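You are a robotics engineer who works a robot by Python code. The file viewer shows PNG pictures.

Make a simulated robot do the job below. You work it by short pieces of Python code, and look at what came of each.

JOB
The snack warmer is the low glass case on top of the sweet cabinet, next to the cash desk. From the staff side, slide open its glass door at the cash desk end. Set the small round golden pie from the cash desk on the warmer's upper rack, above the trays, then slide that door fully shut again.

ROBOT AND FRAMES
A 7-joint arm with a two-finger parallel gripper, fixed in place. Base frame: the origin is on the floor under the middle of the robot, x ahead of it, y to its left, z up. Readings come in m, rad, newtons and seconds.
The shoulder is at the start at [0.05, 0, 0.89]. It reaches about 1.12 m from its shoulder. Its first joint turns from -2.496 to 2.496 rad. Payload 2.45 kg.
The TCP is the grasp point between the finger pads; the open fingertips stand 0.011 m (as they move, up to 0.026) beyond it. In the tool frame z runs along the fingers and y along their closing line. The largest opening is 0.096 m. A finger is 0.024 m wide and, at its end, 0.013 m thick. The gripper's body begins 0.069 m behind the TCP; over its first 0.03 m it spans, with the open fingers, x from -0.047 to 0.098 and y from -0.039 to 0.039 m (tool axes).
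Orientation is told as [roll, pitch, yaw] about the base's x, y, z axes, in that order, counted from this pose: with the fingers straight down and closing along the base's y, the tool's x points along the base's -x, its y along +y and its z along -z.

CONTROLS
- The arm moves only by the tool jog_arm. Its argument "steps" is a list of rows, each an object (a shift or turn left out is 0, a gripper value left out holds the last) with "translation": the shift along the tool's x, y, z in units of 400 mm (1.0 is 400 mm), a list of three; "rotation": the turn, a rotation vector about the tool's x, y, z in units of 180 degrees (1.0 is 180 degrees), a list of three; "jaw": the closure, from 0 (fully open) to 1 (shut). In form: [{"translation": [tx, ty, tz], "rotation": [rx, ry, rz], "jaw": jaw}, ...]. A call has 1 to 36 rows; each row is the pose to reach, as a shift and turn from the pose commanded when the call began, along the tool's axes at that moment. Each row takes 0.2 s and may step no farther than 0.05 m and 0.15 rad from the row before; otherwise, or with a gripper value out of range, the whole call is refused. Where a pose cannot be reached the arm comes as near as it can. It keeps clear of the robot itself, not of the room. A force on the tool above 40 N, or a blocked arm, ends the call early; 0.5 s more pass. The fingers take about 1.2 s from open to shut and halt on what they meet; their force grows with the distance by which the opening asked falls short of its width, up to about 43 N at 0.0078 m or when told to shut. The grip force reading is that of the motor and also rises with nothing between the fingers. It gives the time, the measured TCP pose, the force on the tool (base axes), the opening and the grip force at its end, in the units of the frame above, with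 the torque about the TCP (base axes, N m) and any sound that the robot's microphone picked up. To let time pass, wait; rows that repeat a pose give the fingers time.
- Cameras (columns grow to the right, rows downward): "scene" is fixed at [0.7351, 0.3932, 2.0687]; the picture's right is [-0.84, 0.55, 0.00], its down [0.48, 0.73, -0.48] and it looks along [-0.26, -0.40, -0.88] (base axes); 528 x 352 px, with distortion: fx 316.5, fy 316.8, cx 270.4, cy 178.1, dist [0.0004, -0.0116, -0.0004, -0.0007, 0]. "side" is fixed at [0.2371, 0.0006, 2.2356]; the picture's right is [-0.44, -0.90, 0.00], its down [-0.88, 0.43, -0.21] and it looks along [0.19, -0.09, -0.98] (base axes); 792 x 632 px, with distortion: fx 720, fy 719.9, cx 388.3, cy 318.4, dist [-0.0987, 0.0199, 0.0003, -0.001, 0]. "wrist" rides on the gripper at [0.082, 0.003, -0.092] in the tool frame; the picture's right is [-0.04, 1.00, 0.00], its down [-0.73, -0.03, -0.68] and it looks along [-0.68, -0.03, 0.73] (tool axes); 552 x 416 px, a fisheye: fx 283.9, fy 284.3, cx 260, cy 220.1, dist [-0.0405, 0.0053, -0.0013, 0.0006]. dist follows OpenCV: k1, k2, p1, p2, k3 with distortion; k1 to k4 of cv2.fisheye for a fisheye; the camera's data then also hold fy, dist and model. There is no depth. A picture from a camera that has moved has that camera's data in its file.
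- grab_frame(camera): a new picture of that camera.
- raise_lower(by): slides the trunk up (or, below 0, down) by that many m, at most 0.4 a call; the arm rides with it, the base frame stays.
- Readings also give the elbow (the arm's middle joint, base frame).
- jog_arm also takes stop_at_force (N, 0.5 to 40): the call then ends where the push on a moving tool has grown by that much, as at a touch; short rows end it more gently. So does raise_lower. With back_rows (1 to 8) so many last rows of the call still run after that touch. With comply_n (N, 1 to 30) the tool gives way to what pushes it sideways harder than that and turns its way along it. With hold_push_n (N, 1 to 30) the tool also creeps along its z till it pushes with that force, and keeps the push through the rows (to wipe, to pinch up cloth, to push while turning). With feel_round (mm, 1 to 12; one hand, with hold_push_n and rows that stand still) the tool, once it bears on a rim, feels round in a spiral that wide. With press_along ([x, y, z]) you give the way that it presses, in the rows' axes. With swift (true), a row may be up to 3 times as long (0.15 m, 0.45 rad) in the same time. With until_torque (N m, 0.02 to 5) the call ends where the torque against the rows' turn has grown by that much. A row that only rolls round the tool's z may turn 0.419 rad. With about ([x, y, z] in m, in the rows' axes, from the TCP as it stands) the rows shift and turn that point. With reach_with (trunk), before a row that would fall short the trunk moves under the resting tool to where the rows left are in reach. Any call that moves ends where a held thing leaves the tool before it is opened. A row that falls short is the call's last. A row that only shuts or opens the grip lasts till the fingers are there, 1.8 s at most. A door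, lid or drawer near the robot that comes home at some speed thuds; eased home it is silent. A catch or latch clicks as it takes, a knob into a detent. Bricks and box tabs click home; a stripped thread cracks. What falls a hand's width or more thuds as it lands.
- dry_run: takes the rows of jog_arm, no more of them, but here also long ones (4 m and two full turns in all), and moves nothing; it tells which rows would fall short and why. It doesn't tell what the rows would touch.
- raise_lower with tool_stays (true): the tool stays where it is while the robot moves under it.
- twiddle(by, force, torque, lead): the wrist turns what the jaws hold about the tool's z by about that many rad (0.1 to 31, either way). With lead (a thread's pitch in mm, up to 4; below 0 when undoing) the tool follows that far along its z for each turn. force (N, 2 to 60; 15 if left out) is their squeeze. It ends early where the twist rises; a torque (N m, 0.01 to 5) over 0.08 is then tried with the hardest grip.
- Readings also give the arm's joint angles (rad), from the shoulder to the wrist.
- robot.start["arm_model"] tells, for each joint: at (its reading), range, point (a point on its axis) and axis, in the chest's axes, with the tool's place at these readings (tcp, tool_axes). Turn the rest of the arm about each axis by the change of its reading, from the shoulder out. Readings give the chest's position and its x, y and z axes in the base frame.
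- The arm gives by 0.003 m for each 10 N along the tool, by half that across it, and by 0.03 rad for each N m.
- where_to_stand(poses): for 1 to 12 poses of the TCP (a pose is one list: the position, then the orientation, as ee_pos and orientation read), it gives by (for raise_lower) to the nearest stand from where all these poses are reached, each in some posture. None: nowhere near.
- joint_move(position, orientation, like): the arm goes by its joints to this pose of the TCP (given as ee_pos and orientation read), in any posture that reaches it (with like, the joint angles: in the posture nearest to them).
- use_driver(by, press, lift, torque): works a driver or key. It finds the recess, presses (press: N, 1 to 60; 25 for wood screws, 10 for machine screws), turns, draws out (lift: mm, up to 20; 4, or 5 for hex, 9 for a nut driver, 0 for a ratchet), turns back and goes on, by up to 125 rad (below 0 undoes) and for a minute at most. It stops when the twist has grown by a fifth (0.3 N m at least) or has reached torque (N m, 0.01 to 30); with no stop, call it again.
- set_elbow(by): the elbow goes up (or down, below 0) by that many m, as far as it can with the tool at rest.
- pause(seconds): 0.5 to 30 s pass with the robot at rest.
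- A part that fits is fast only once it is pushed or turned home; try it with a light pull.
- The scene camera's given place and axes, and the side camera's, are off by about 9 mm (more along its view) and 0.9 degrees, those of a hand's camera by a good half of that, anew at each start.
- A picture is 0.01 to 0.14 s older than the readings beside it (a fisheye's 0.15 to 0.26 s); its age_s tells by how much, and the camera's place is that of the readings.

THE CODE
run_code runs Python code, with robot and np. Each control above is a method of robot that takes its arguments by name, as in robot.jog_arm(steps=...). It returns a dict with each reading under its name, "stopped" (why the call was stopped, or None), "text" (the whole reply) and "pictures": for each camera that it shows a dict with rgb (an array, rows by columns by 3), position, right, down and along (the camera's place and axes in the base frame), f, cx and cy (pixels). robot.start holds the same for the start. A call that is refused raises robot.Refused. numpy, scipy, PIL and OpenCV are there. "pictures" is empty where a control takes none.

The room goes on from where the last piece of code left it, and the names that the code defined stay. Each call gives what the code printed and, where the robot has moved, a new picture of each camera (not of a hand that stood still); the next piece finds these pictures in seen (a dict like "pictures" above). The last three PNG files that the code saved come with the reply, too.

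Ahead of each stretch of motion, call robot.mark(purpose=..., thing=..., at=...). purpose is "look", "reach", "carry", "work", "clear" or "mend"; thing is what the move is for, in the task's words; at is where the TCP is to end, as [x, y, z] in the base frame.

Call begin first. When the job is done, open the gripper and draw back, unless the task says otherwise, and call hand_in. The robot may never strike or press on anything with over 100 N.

Request:
begin()

```text
The code runs in /workdir/runs/start0.
t: 0.0
ee_pos: [0.3804, -0.0677, 1.1418]
orientation: [0.0, 0.0, 0.0]
force: [-0.2, 0.8, -0.6]
moment: [-0.01, 0.05, -0.04]
grip_width: 0.096
grasp_force: 0.1
joint angles: [0.009, -0.035, 0.164, 0.428, -0.326, 0.515, 0.037]
elbow: [0.1587, -0.0767, 1.456]
trunk travel left (down, up): [-0.55, 0.09]
chest position: [0.0004, 0.0009, 0.9742]
chest axes: [[1.0, 0.0, 0.0], [0.0, 1.0, -0.0001], [0.0, 0.0001, 1.0]]
at 0 s; pictures: scene, wrist, side
```

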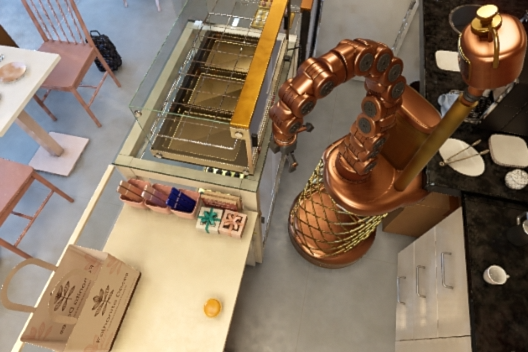

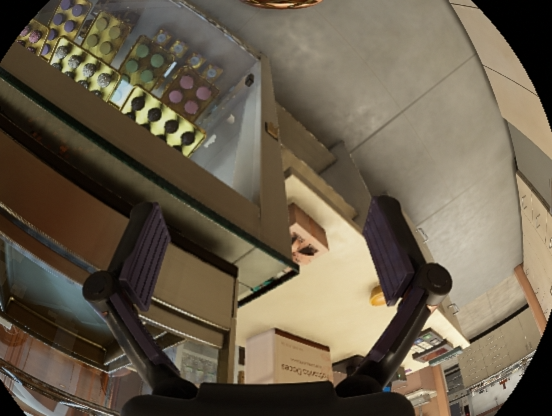

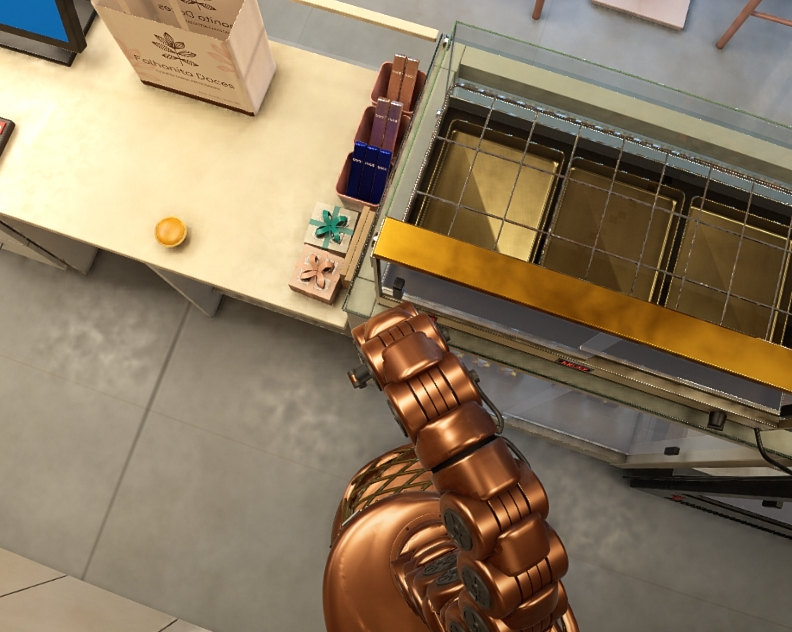

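```python
import numpy as np, cv2
from PIL import Image
S=robot.start
print({k:v for k,v in S.items() if k not in('pictures','text')})
for c,p in S['pictures'].items():
    print(c,{k:v for k,v in p.items() if k!='rgb'})
def crop(p,box,s,name):
    rgb=p['rgb'] if isinstance(p,dict) else p
    im=Image.fromarray(rgb).crop(box); im=im.resize((int(im.width*s),int(im.height*s)),Image.LANCZOS); im.save(name)
P0=S['pictures']
crop(P0['side'],(330,150,792,500),3,'a.png')
crop(P0['scene'],(100,0,340,260),5,'b.png')
crop(P0['wrist'],(0,0,552,416),2.5,'c.png')
```

```text
{'stopped': None, 't': 0.0, 'ee_pos': [0.3804, -0.0677, 1.1418], 'orientation': [0.0, 0.0, 0.0], 'force': [-0.2, 0.8, -0.6], 'moment': [-0.01, 0.05, -0.04], 'grip_width': 0.096, 'grasp_force': 0.1, 'joint angles': [0.009, -0.035, 0.164, 0.428, -0.326, 0.515, 0.037], 'elbow': [0.1587, -0.0767, 1.456], 'trunk travel left (down, up)': [-0.55, 0.09], 'chest position': [0.0004, 0.0009, 0.9742], 'chest axes': [[1.0, 0.0, 0.0], [0.0, 1.0, -0.0001], [0.0, 0.0001, 1.0]], 'arm_model': {'at': [0.00908, -0.03508, 0.16389, 0.42795, -0.32603, 0.51435, 0.03613], 'range': [[-2.46091, 2.46091], [-0.41888, 0.64577], [-0.62832, 0.62832], [-0.29671, 0.64577], [-2.86234, 2.86234], [-0.68068, 0.68068], [-3.00197, 3.00197]], 'point': [[0.05, -0.0001, -0.0849], [0.0427, 0.0, 0.1392], [0.0281, -0.0112, 0.2769], [0.1553, -0.0763, 0.4795], [0.225, -0.0738, 0.4775], [0.3806, -0.0682, 0.379], [0.3806, -0.0682, 0.319]], 'axis': [[0.0, 0.0001, -1.0], [0.0272, 2.9999, 0.0002], [1.9889, -0.0181, 0.2099], [-0.1007, 3.7881, 1.2807], [0.9989, 0.0361, -0.0283], [-0.1084, 2.998, 0.0002], [-0.0005, 0.0001, -1.0]], 'slides': [False, False, False, False, False, False, False], 'tcp': [0.3805, -0.0682, 0.1674], 'tool_axes': [[-1.0, 0.0, 0.0005], [0.0, 1.0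, 0.0001], [-0.0005, 0.0001, -1.0]]}}
scene {'position': array([0.7351, 0.3932, 2.0687]), 'right': array([-0.8365,  0.548 ,  0.    ]), 'down': array([ 0.4799,  0.7325, -0.4829]), 'along': array([-0.2646, -0.4039, -0.8757]), 'f': 316.5, 'cx': 270.4, 'cy': 178.1, 'fy': 316.8, 'dist': array([ 0.0004, -0.0116, -0.0004, -0.0007,  0.    ]), 'model': 'radial', 'age_s': 0.052}
wrist {'position': array([ 0.2977, -0.0635,  1.2328]), 'right': array([4.140e-02, 9.991e-01, 4.000e-04]), 'down': array([ 0.7341, -0.0307,  0.6783]), 'along': array([ 0.6778, -0.0277, -0.7348]), 'f': 283.9, 'cx': 260.0, 'cy': 220.1, 'fy': 284.3, 'dist': array([-0.0405,  0.0053, -0.0013,  0.0006]), 'model': 'fisheye', 'age_s': 0.219}
side {'position': array([2.3710e-01, 6.0000e-04, 2.2356e+00]), 'right': array([-0.4392, -0.8984,  0.    ]), 'down': array([-0.8784,  0.4294, -0.2101]), 'along': array([ 0.1887, -0.0922, -0.9777]), 'f': 720.0, 'cx': 388.3, 'cy': 318.4, 'fy': 719.9, 'dist': array([-0.0987,  0.0199,  0.0003, -0.001 ,  0.    ]), 'model': 'radial', 'age_s': 0.045}
at 0 s; pictures: a.png, b.png, c.png
```

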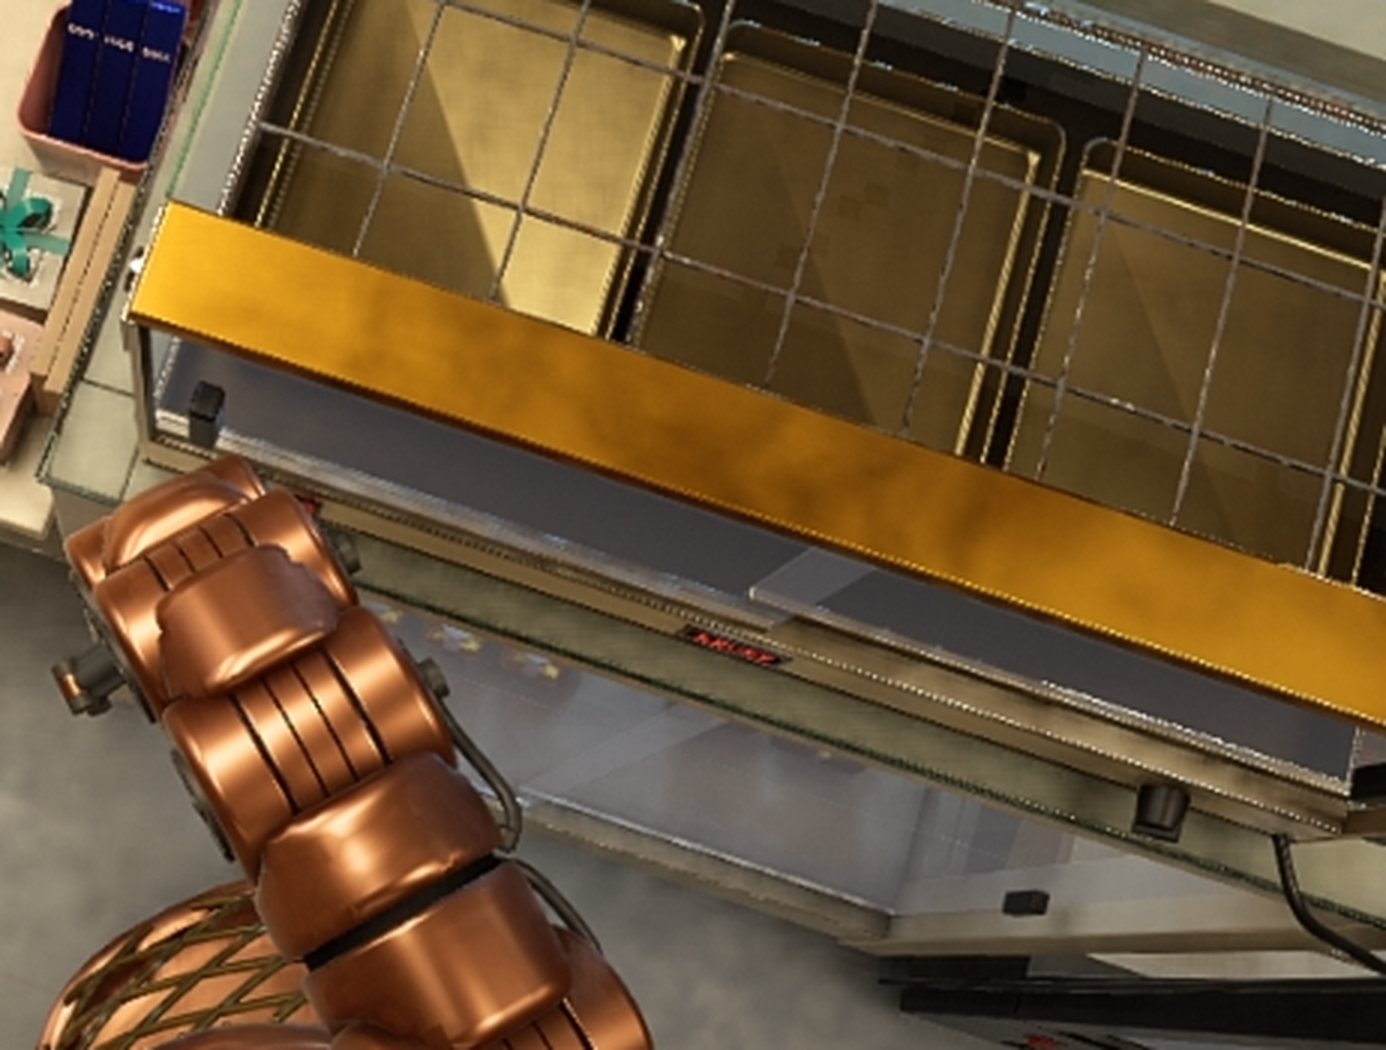

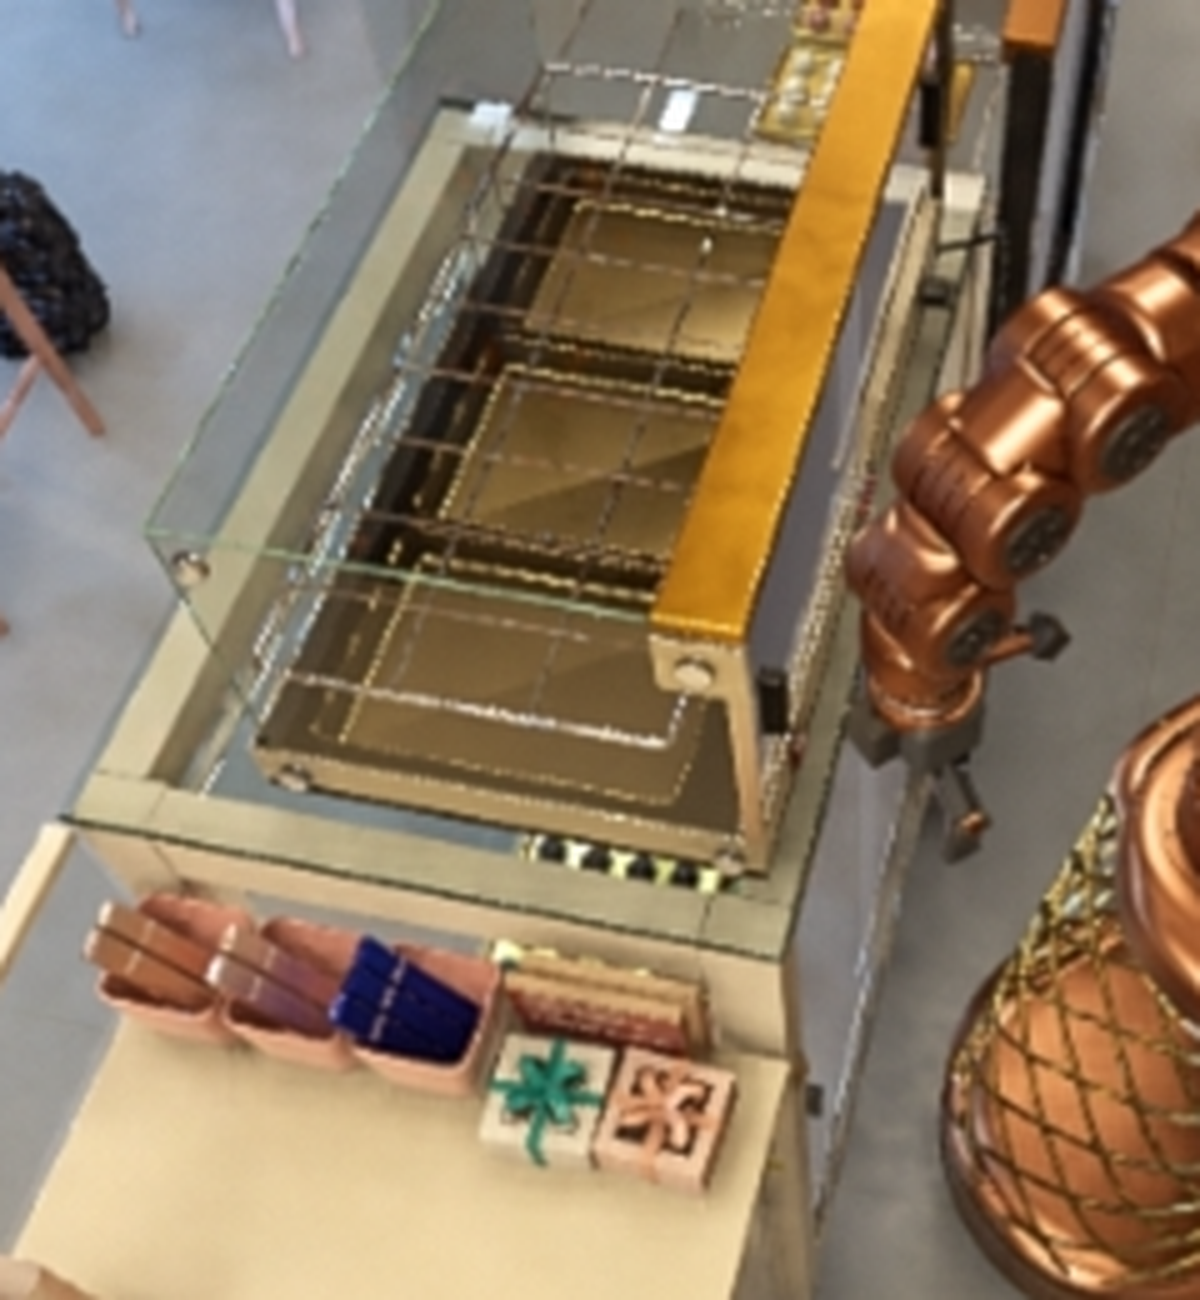

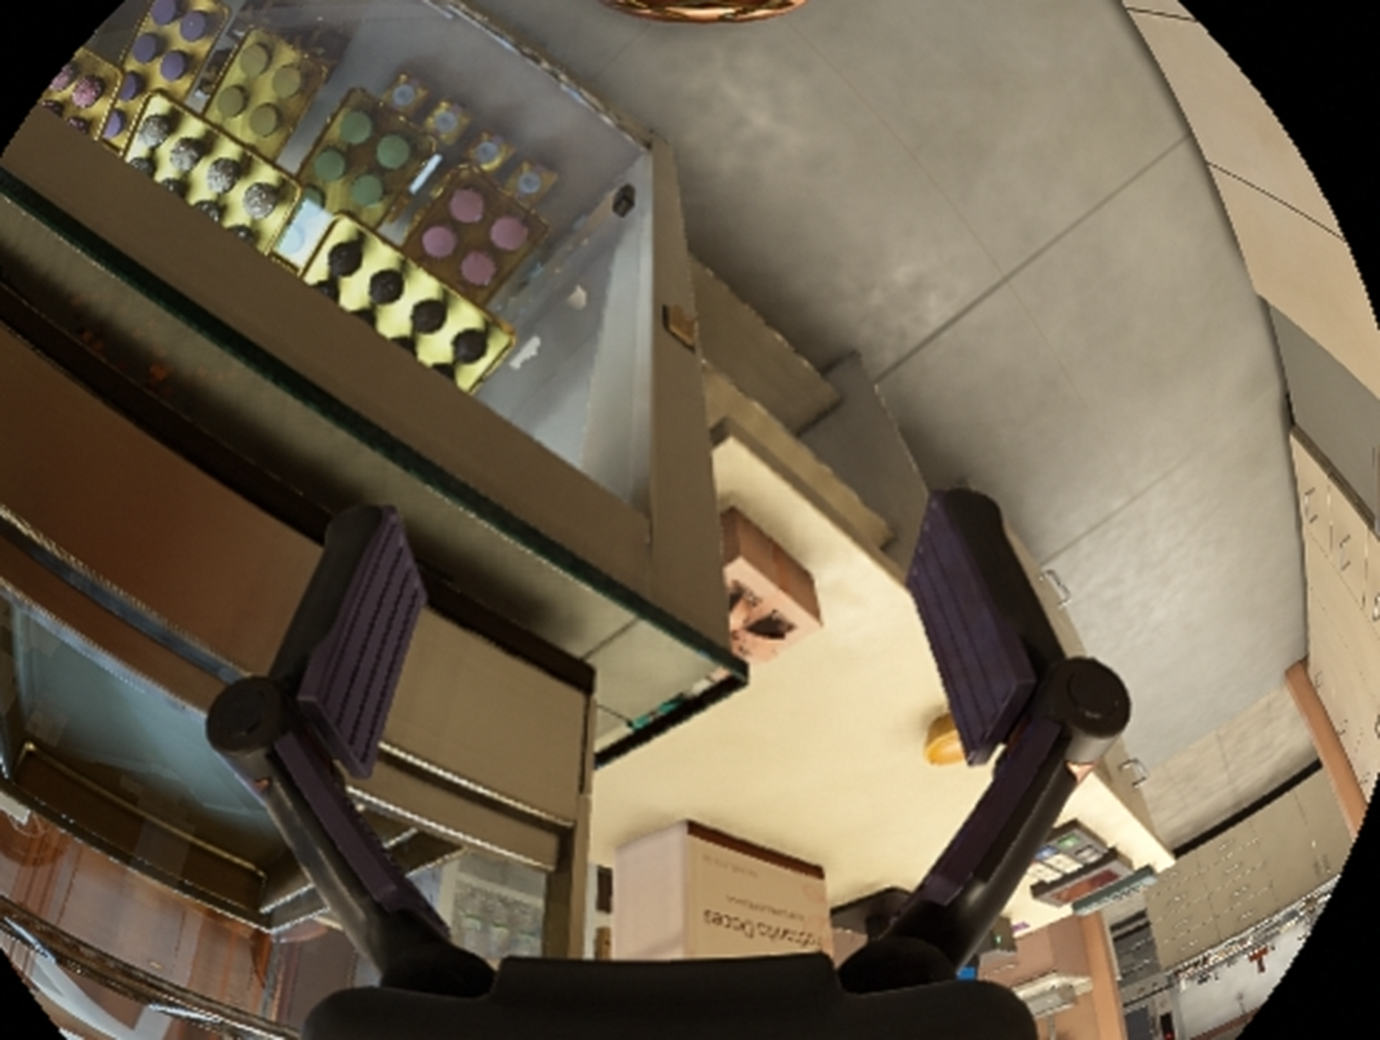

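```python
from scipy.spatial.transform import Rotation as Rot
from scipy.optimize import least_squares
def Kof(p): return np.array([[p['f'],0,p['cx']],[0,p.get('fy',p['f']),p['cy']],[0,0,1.]])
def Rof(p):
    M=np.array([p['right'],p['down'],p['along']]).T
    U,_,Vt=np.linalg.svd(M); return U@Vt
def ray(p,u,v):
    pt=np.array([[[u,v]]],float)
    if p['model']=='fisheye':
        x=(u-p['cx'])/p['f']; y=(v-p['cy'])/p['fy']; td=np.hypot(x,y); k=p['dist']; t=td
        for i in range(20):
            f=t*(1+k[0]*t**2+k[1]*t**4+k[2]*t**6+k[3]*t**8)-td
            t-=f/(1+3*k[0]*t**2+5*k[1]*t**4+7*k[2]*t**6+9*k[3]*t**8)
        d=np.array([np.sin(t)*x/max(td,1e-9),np.sin(t)*y/max(td,1e-9),np.cos(t)])
    else:
        n=cv2.undistortPointsIter(pt,Kof(p),np.array(p['dist'],float),None,None,(3,100,1e-9))[0,0]
        d=np.array([n[0],n[1],1.])
    d=Rof(p)@d
    return np.array(p['position'],float),d/np.linalg.norm(d)
def proj(p,X):
    X=np.atleast_2d(np.array(X,float)); c=(X-p['position'])@Rof(p); k=p['dist']
    if p['model']=='fisheye':
        r=np.hypot(c[:,0],c[:,1]); t=np.arctan2(r,c[:,2]); td=t*(1+k[0]*t**2+k[1]*t**4+k[2]*t**6+k[3]*t**8)
        x=c[:,0]/np.maximum(r,1e-9)*td; y=c[:,1]/np.maximum(r,1e-9)*td
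    else:
        a=c[:,0]/c[:,2]; b=c[:,1]/c[:,2]; r2=a*a+b*b; rad=1+k[0]*r2+k[1]*r2**2+k[4]*r2**3
        x=a*rad+2*k[2]*a*b+k[3]*(r2+2*a*a); y=b*rad+k[2]*(r2+2*b*b)+2*k[3]*a*b
    return np.c_[p['f']*x+p['cx'],p['fy']*y+p['cy']]
def tri(*obs):
    A=np.zeros((3,3));b=np.zeros(3);rs=[]
    for p,u,v in obs:
        o,d=ray(p,u,v);M=np.eye(3)-np.outer(d,d);A+=M;b+=M@o;rs.append((o,M))
    X=np.linalg.solve(A,b)
    return X.round(4),[round(float(np.linalg.norm(M@(X-o))),4) for o,M in rs]
def onz(p,u,v,z):
    o,d=ray(p,u,v); return (o+d*(z-o[2])/d[2]).round(4)
def gcrop(p,box,s,name,step=10,pts=None):
    from PIL import ImageDraw
    rgb=p['rgb'] if isinstance(p,dict) else p
    im=Image.fromarray(rgb).crop(box); im=im.resize((int(im.width*s),int(im.height*s)),Image.BICUBIC)
    d=ImageDraw.Draw(im)
    for u in range((box[0]//step+1)*step,box[2],step):
        x=(u-box[0]+.5)*s; d.line([(x,0),(x,8)],fill=(0,255,0)); d.text((x+2,8),str(u),fill=(0,255,0))
    for v in range((box[1]//step+1)*step,box[3],step):
        y=(v-box[1]+.5)*s; d.line([(0,y),(8,y)],fill=(0,255,0)); d.text((10,y-4),str(v),fill=(0,255,0))
    if pts is not None:
        for u,v in pts:
            x=(u-box[0]+.5)*s;y=(v-box[1]+.5)*s; d.ellipse([x-3,y-3,x+3,y+3],outline=(255,0,0))
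    im.save(name)
gcrop(P0['side'],(330,200,450,340),9,'a.png')
gcrop(P0['scene'],(200,100,300,220),10,'b.png')
gcrop(P0['side'],(400,0,560,140),8,'c.png')
```

```text
at 0 s; pictures: a.png, b.png, c.png
```

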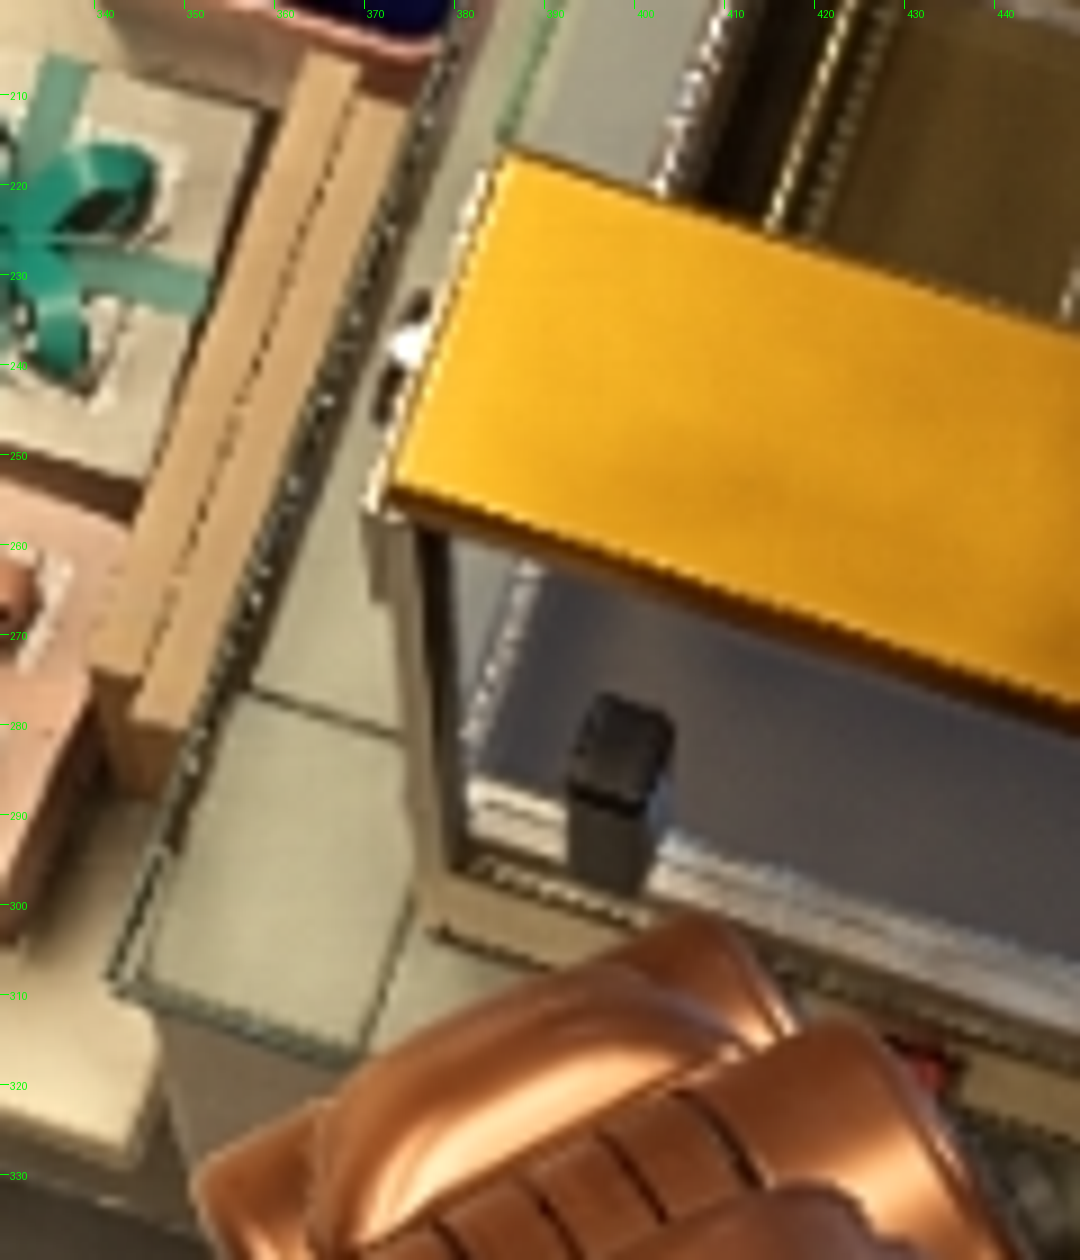

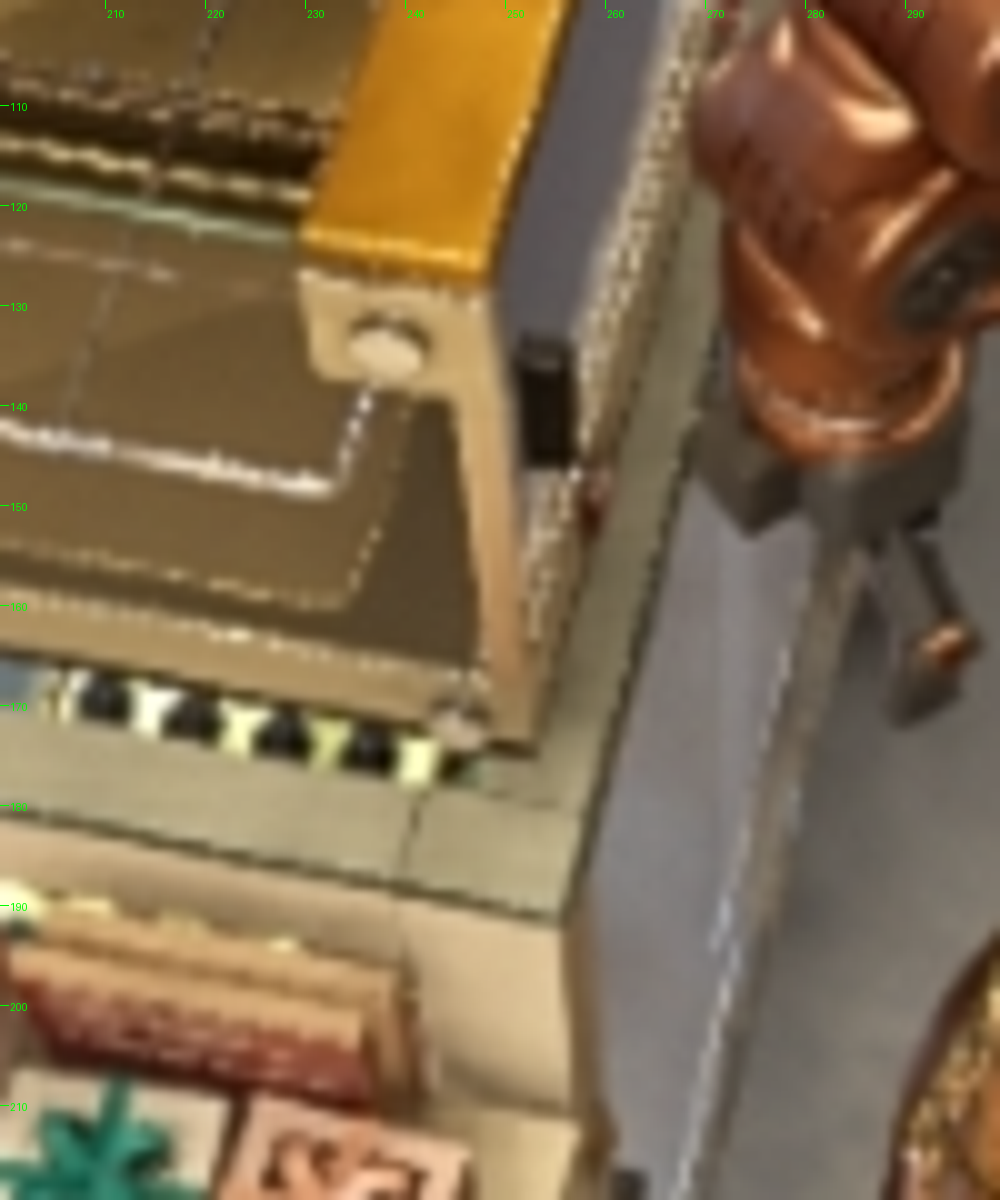

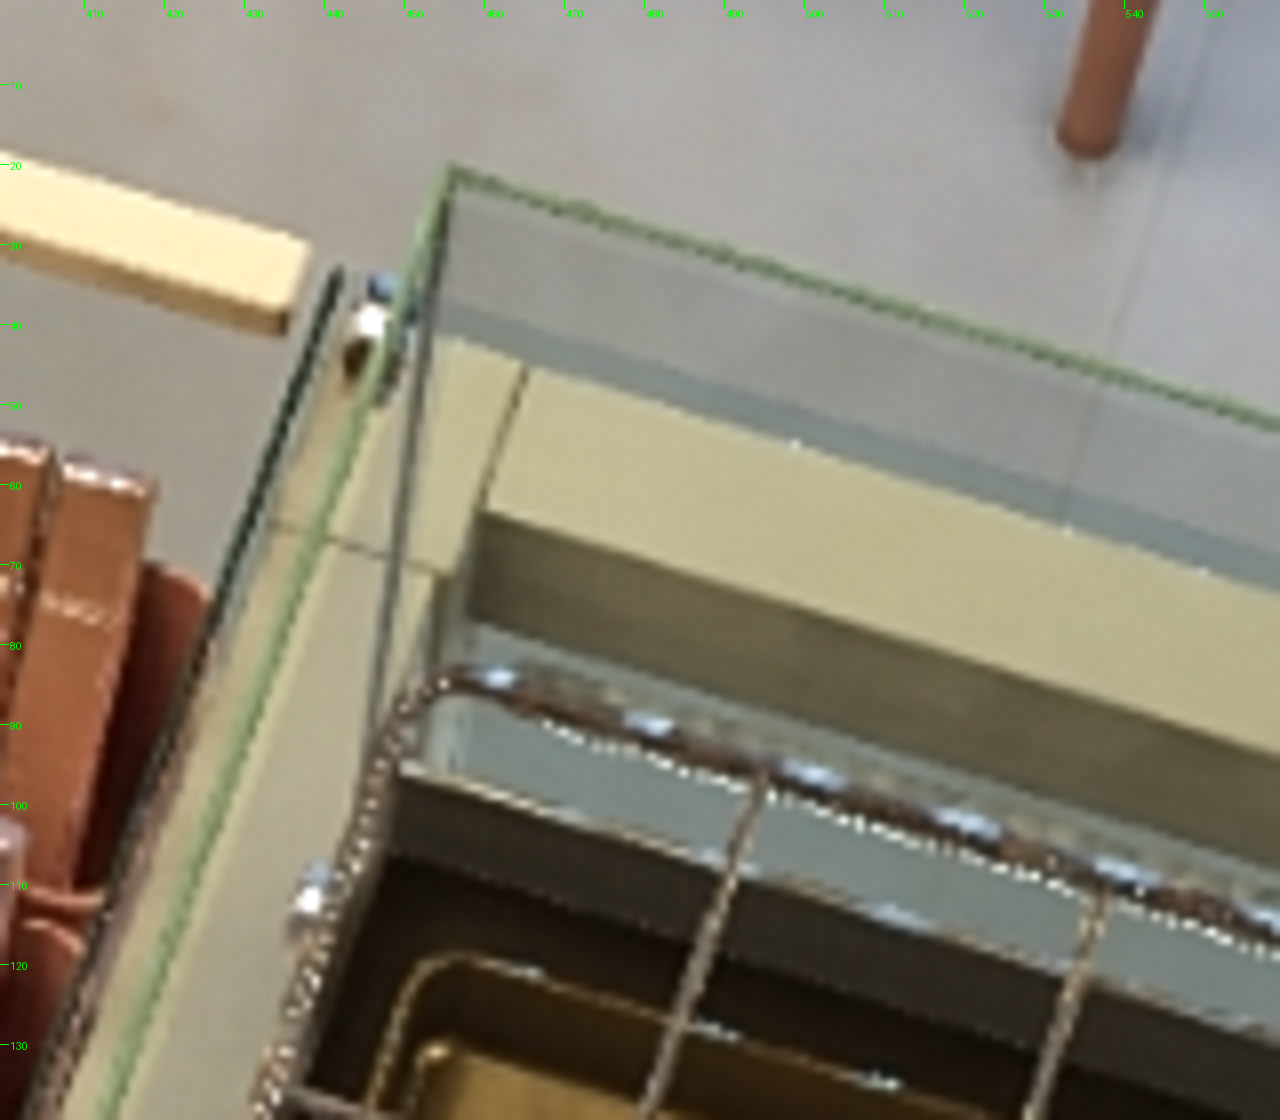

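```python
gcrop(P0['scene'],(105,70,245,180),9,'a.png')
gcrop(P0['side'],(400,60,620,300),5.5,'b.png')
a=Image.fromarray(P0['side']['rgb']).crop((140,200,200,260)).resize((600,600),Image.BICUBIC)
b=Image.fromarray(P0['scene']['rgb']).crop((192,288,232,328)).resize((600,600),Image.BICUBIC)
c=Image.new('RGB',(1200,600));c.paste(a,(0,0));c.paste(b,(600,0));c.save('c.png')
sd,sc,wr=P0['side'],P0['scene'],P0['wrist']
print('gold near corner',tri((sd,372.7,253.3),(sc,248,126.5)))
print('gold far corner',tri((sd,385.8,216),(sc,229.7,123.3)))
print('handle top',tri((sd,398.5,282),(sc,254,134.5)))
print('cab corner',tri((sd,342,309),(sc,256,191.5),(wr,299,270)))
print('cab corner',tri((sd,342,309),(sc,256,191.5)))
print('glass top far',tri((sd,456,20.5),(sc,129.2,106.5)))
print('pie',tri((sd,170.5,231),(sc,212.5,307)))
```

```text
gold near corner (array([ 0.4872, -0.0996,  1.3707]), [0.0007, 0.0007])
gold far corner (array([ 0.5242, -0.136 ,  1.3718]), [0.0005, 0.0005])
handle top (array([ 0.4586, -0.1225,  1.2876]), [0.0014, 0.0014])
cab corner (array([ 0.5067, -0.0431,  1.0786]), [0.0041, 0.0031, 0.0072])
cab corner (array([ 0.5077, -0.0465,  1.0793]), [0.0005, 0.0005])
glass top far (array([ 0.7362, -0.3463,  1.374 ]), [0.0018, 0.0018])
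pie (array([0.8231, 0.1767, 0.9404]), [0.0002, 0.0002])
at 0 s; pictures: a.png, b.png, c.png
```

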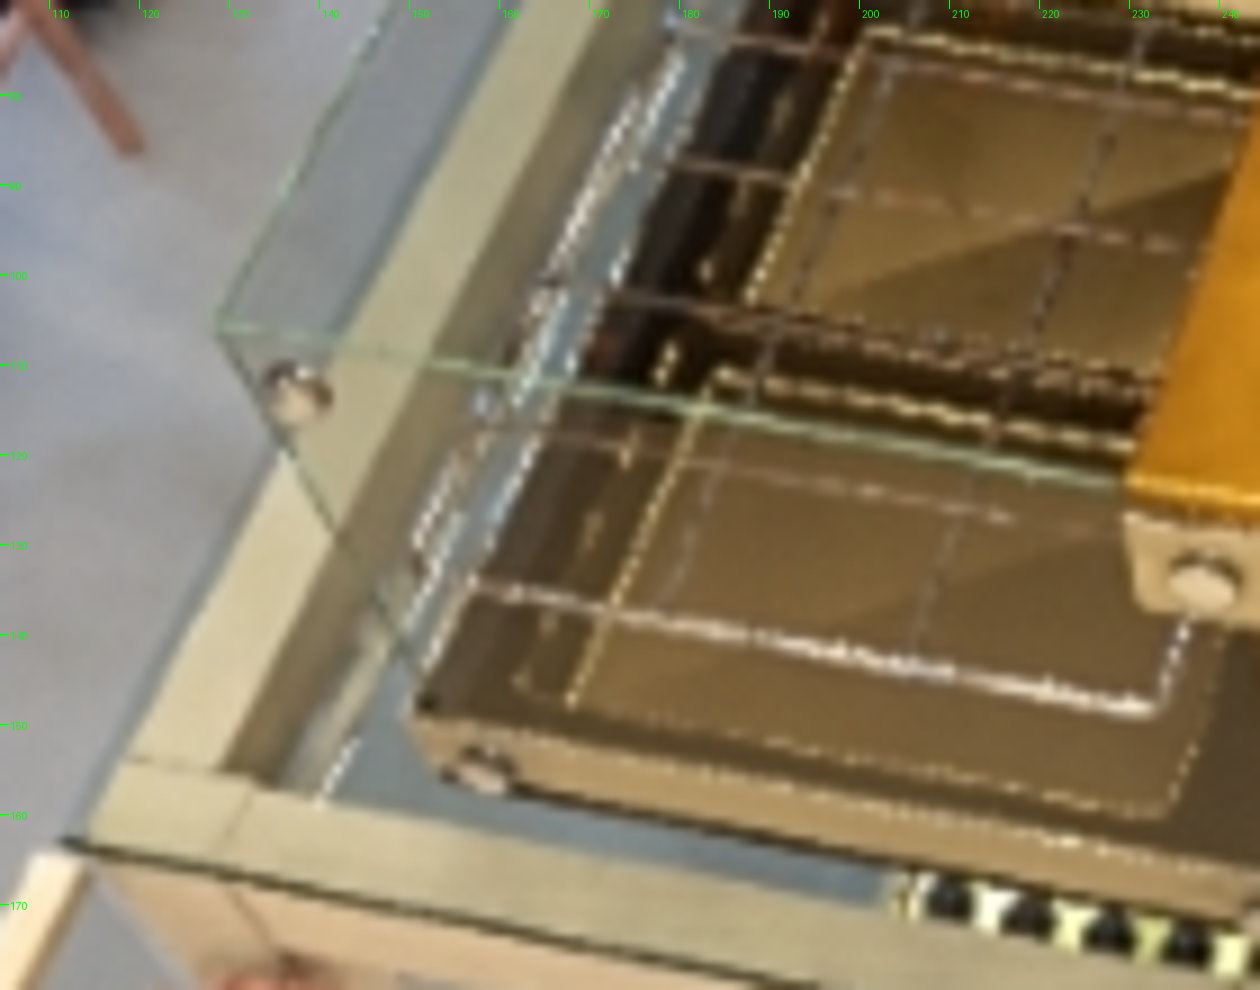

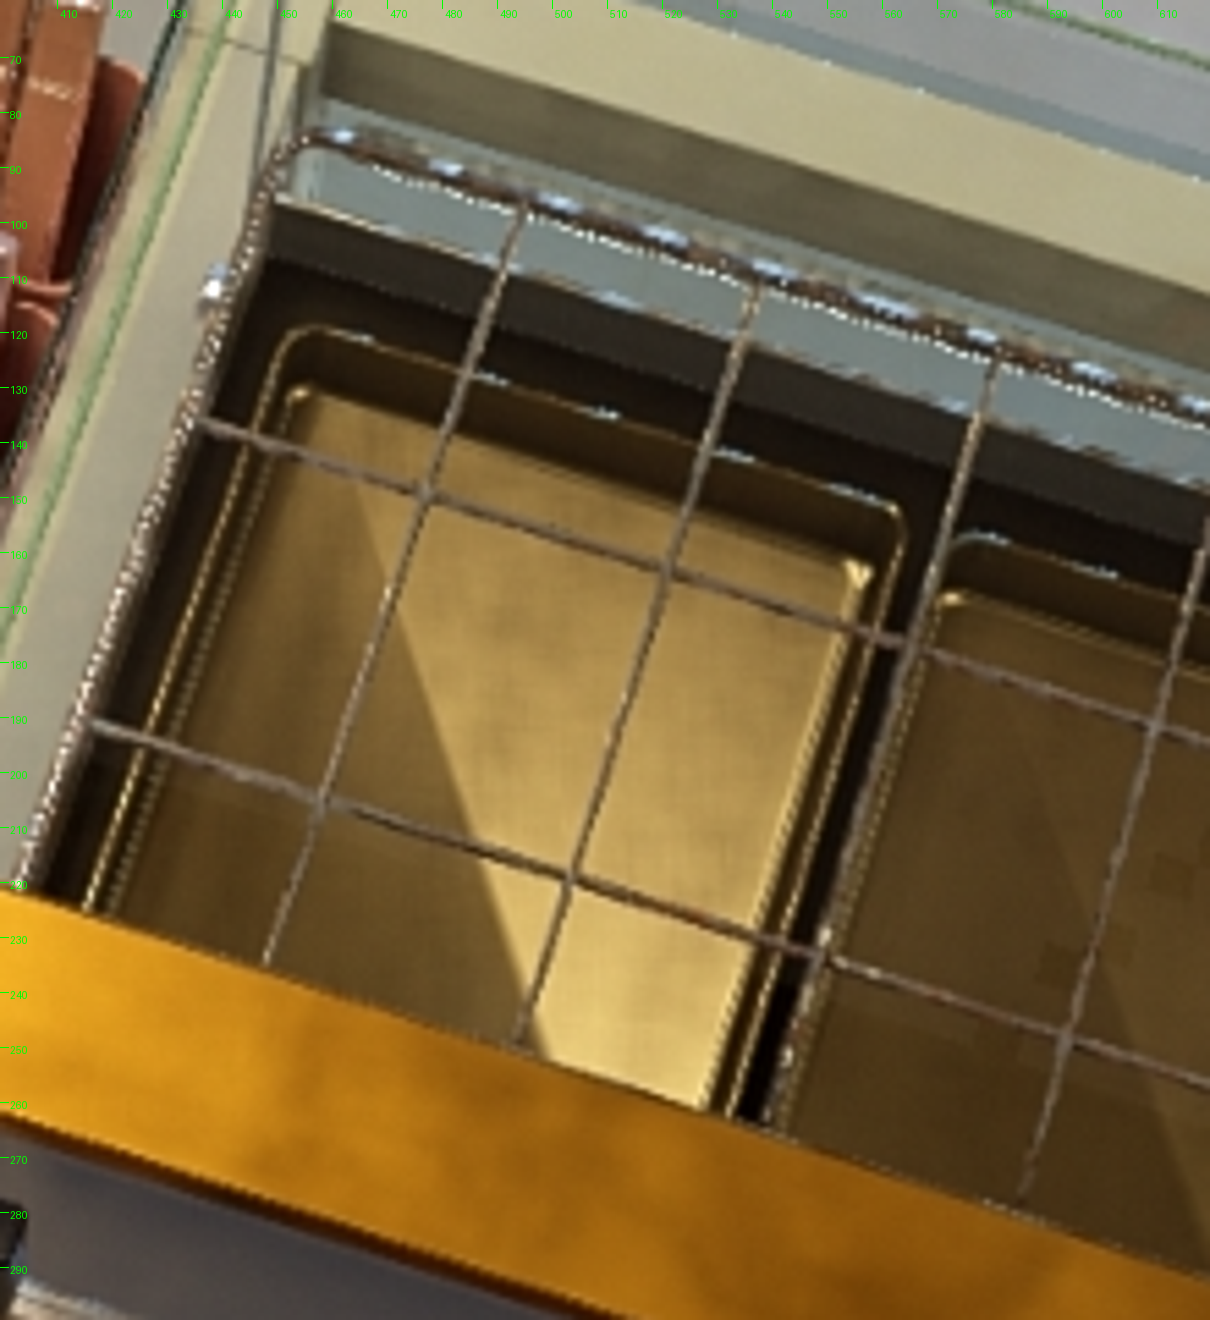

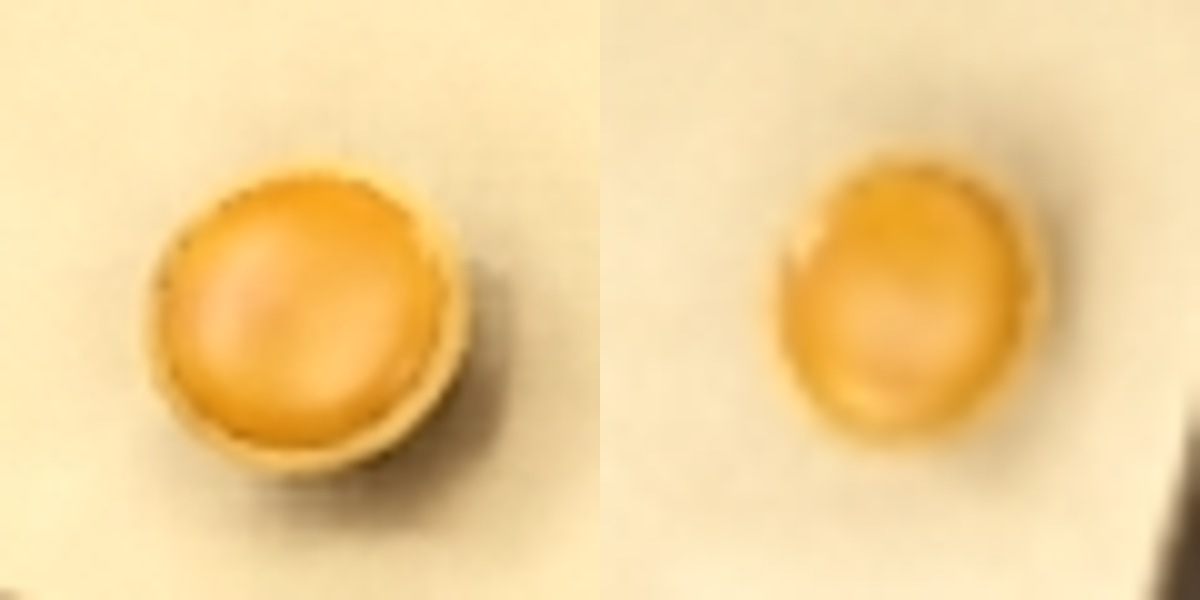

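```python
print('cross near1',tri((sd,458.5,205),(sc,211.5,125.3)))
print('cross far1',tri((sd,477,149.5),(sc,184,121)))
print('cross near edge',tri((sd,415,191),(sc,206,143)))
print('cross far edge',tri((sd,434,136),(sc,178,138)))
print('cross near3',tri((sd,549,234),(sc,223,95)))
print('cross far3',tri((sd,564.5,177),(sc,197,91)))
print('cross near2',tri((sd,503.5,219.5),(sc,217.5,109)))
# gold edge direction
g=[onz(sd,u,v,1.371) for u,v in [(372.7,253.3),(330+700/3,150+512/3),(330+1380/3,150+716/3)]]
print(g,[np.degrees(np.arctan2(*(b-g[0])[[1,0]])) for b in g[1:]])
gcrop(P0['side'],(540,290,792,470),5,'a.png')
gcrop(P0['scene'],(240,0,330,130),10,'b.png')
gcrop(P0['wrist'],(0,200,320,416),4,'c.png',step=20)
```

```text
cross near1 (array([ 0.5377, -0.2615,  1.239 ]), [0.0004, 0.0004])
cross far1 (array([ 0.6052, -0.3282,  1.2376]), [0.0007, 0.0007])
cross near edge (array([ 0.5859, -0.2136,  1.2338]), [0.0012, 0.0012])
cross far edge (array([ 0.6526, -0.2792,  1.2355]), [0.0011, 0.0011])
cross near3 (array([ 0.4402, -0.3612,  1.2355]), [0.0003, 0.0003])
cross far3 (array([ 0.5084, -0.4256,  1.2377]), [0.0001, 0.0001])
cross near2 (array([ 0.4883, -0.31  ,  1.2412]), [0.0005, 0.0005])
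[array([ 0.4876, -0.1001,  1.371 ]), array([ 0.3065, -0.274 ,  1.371 ]), array([ 0.1044, -0.4905,  1.371 ])] [np.float64(-136.161895949814), np.float64(-134.4667558148562)]
at 0 s; pictures: a.png, b.png, c.png
```

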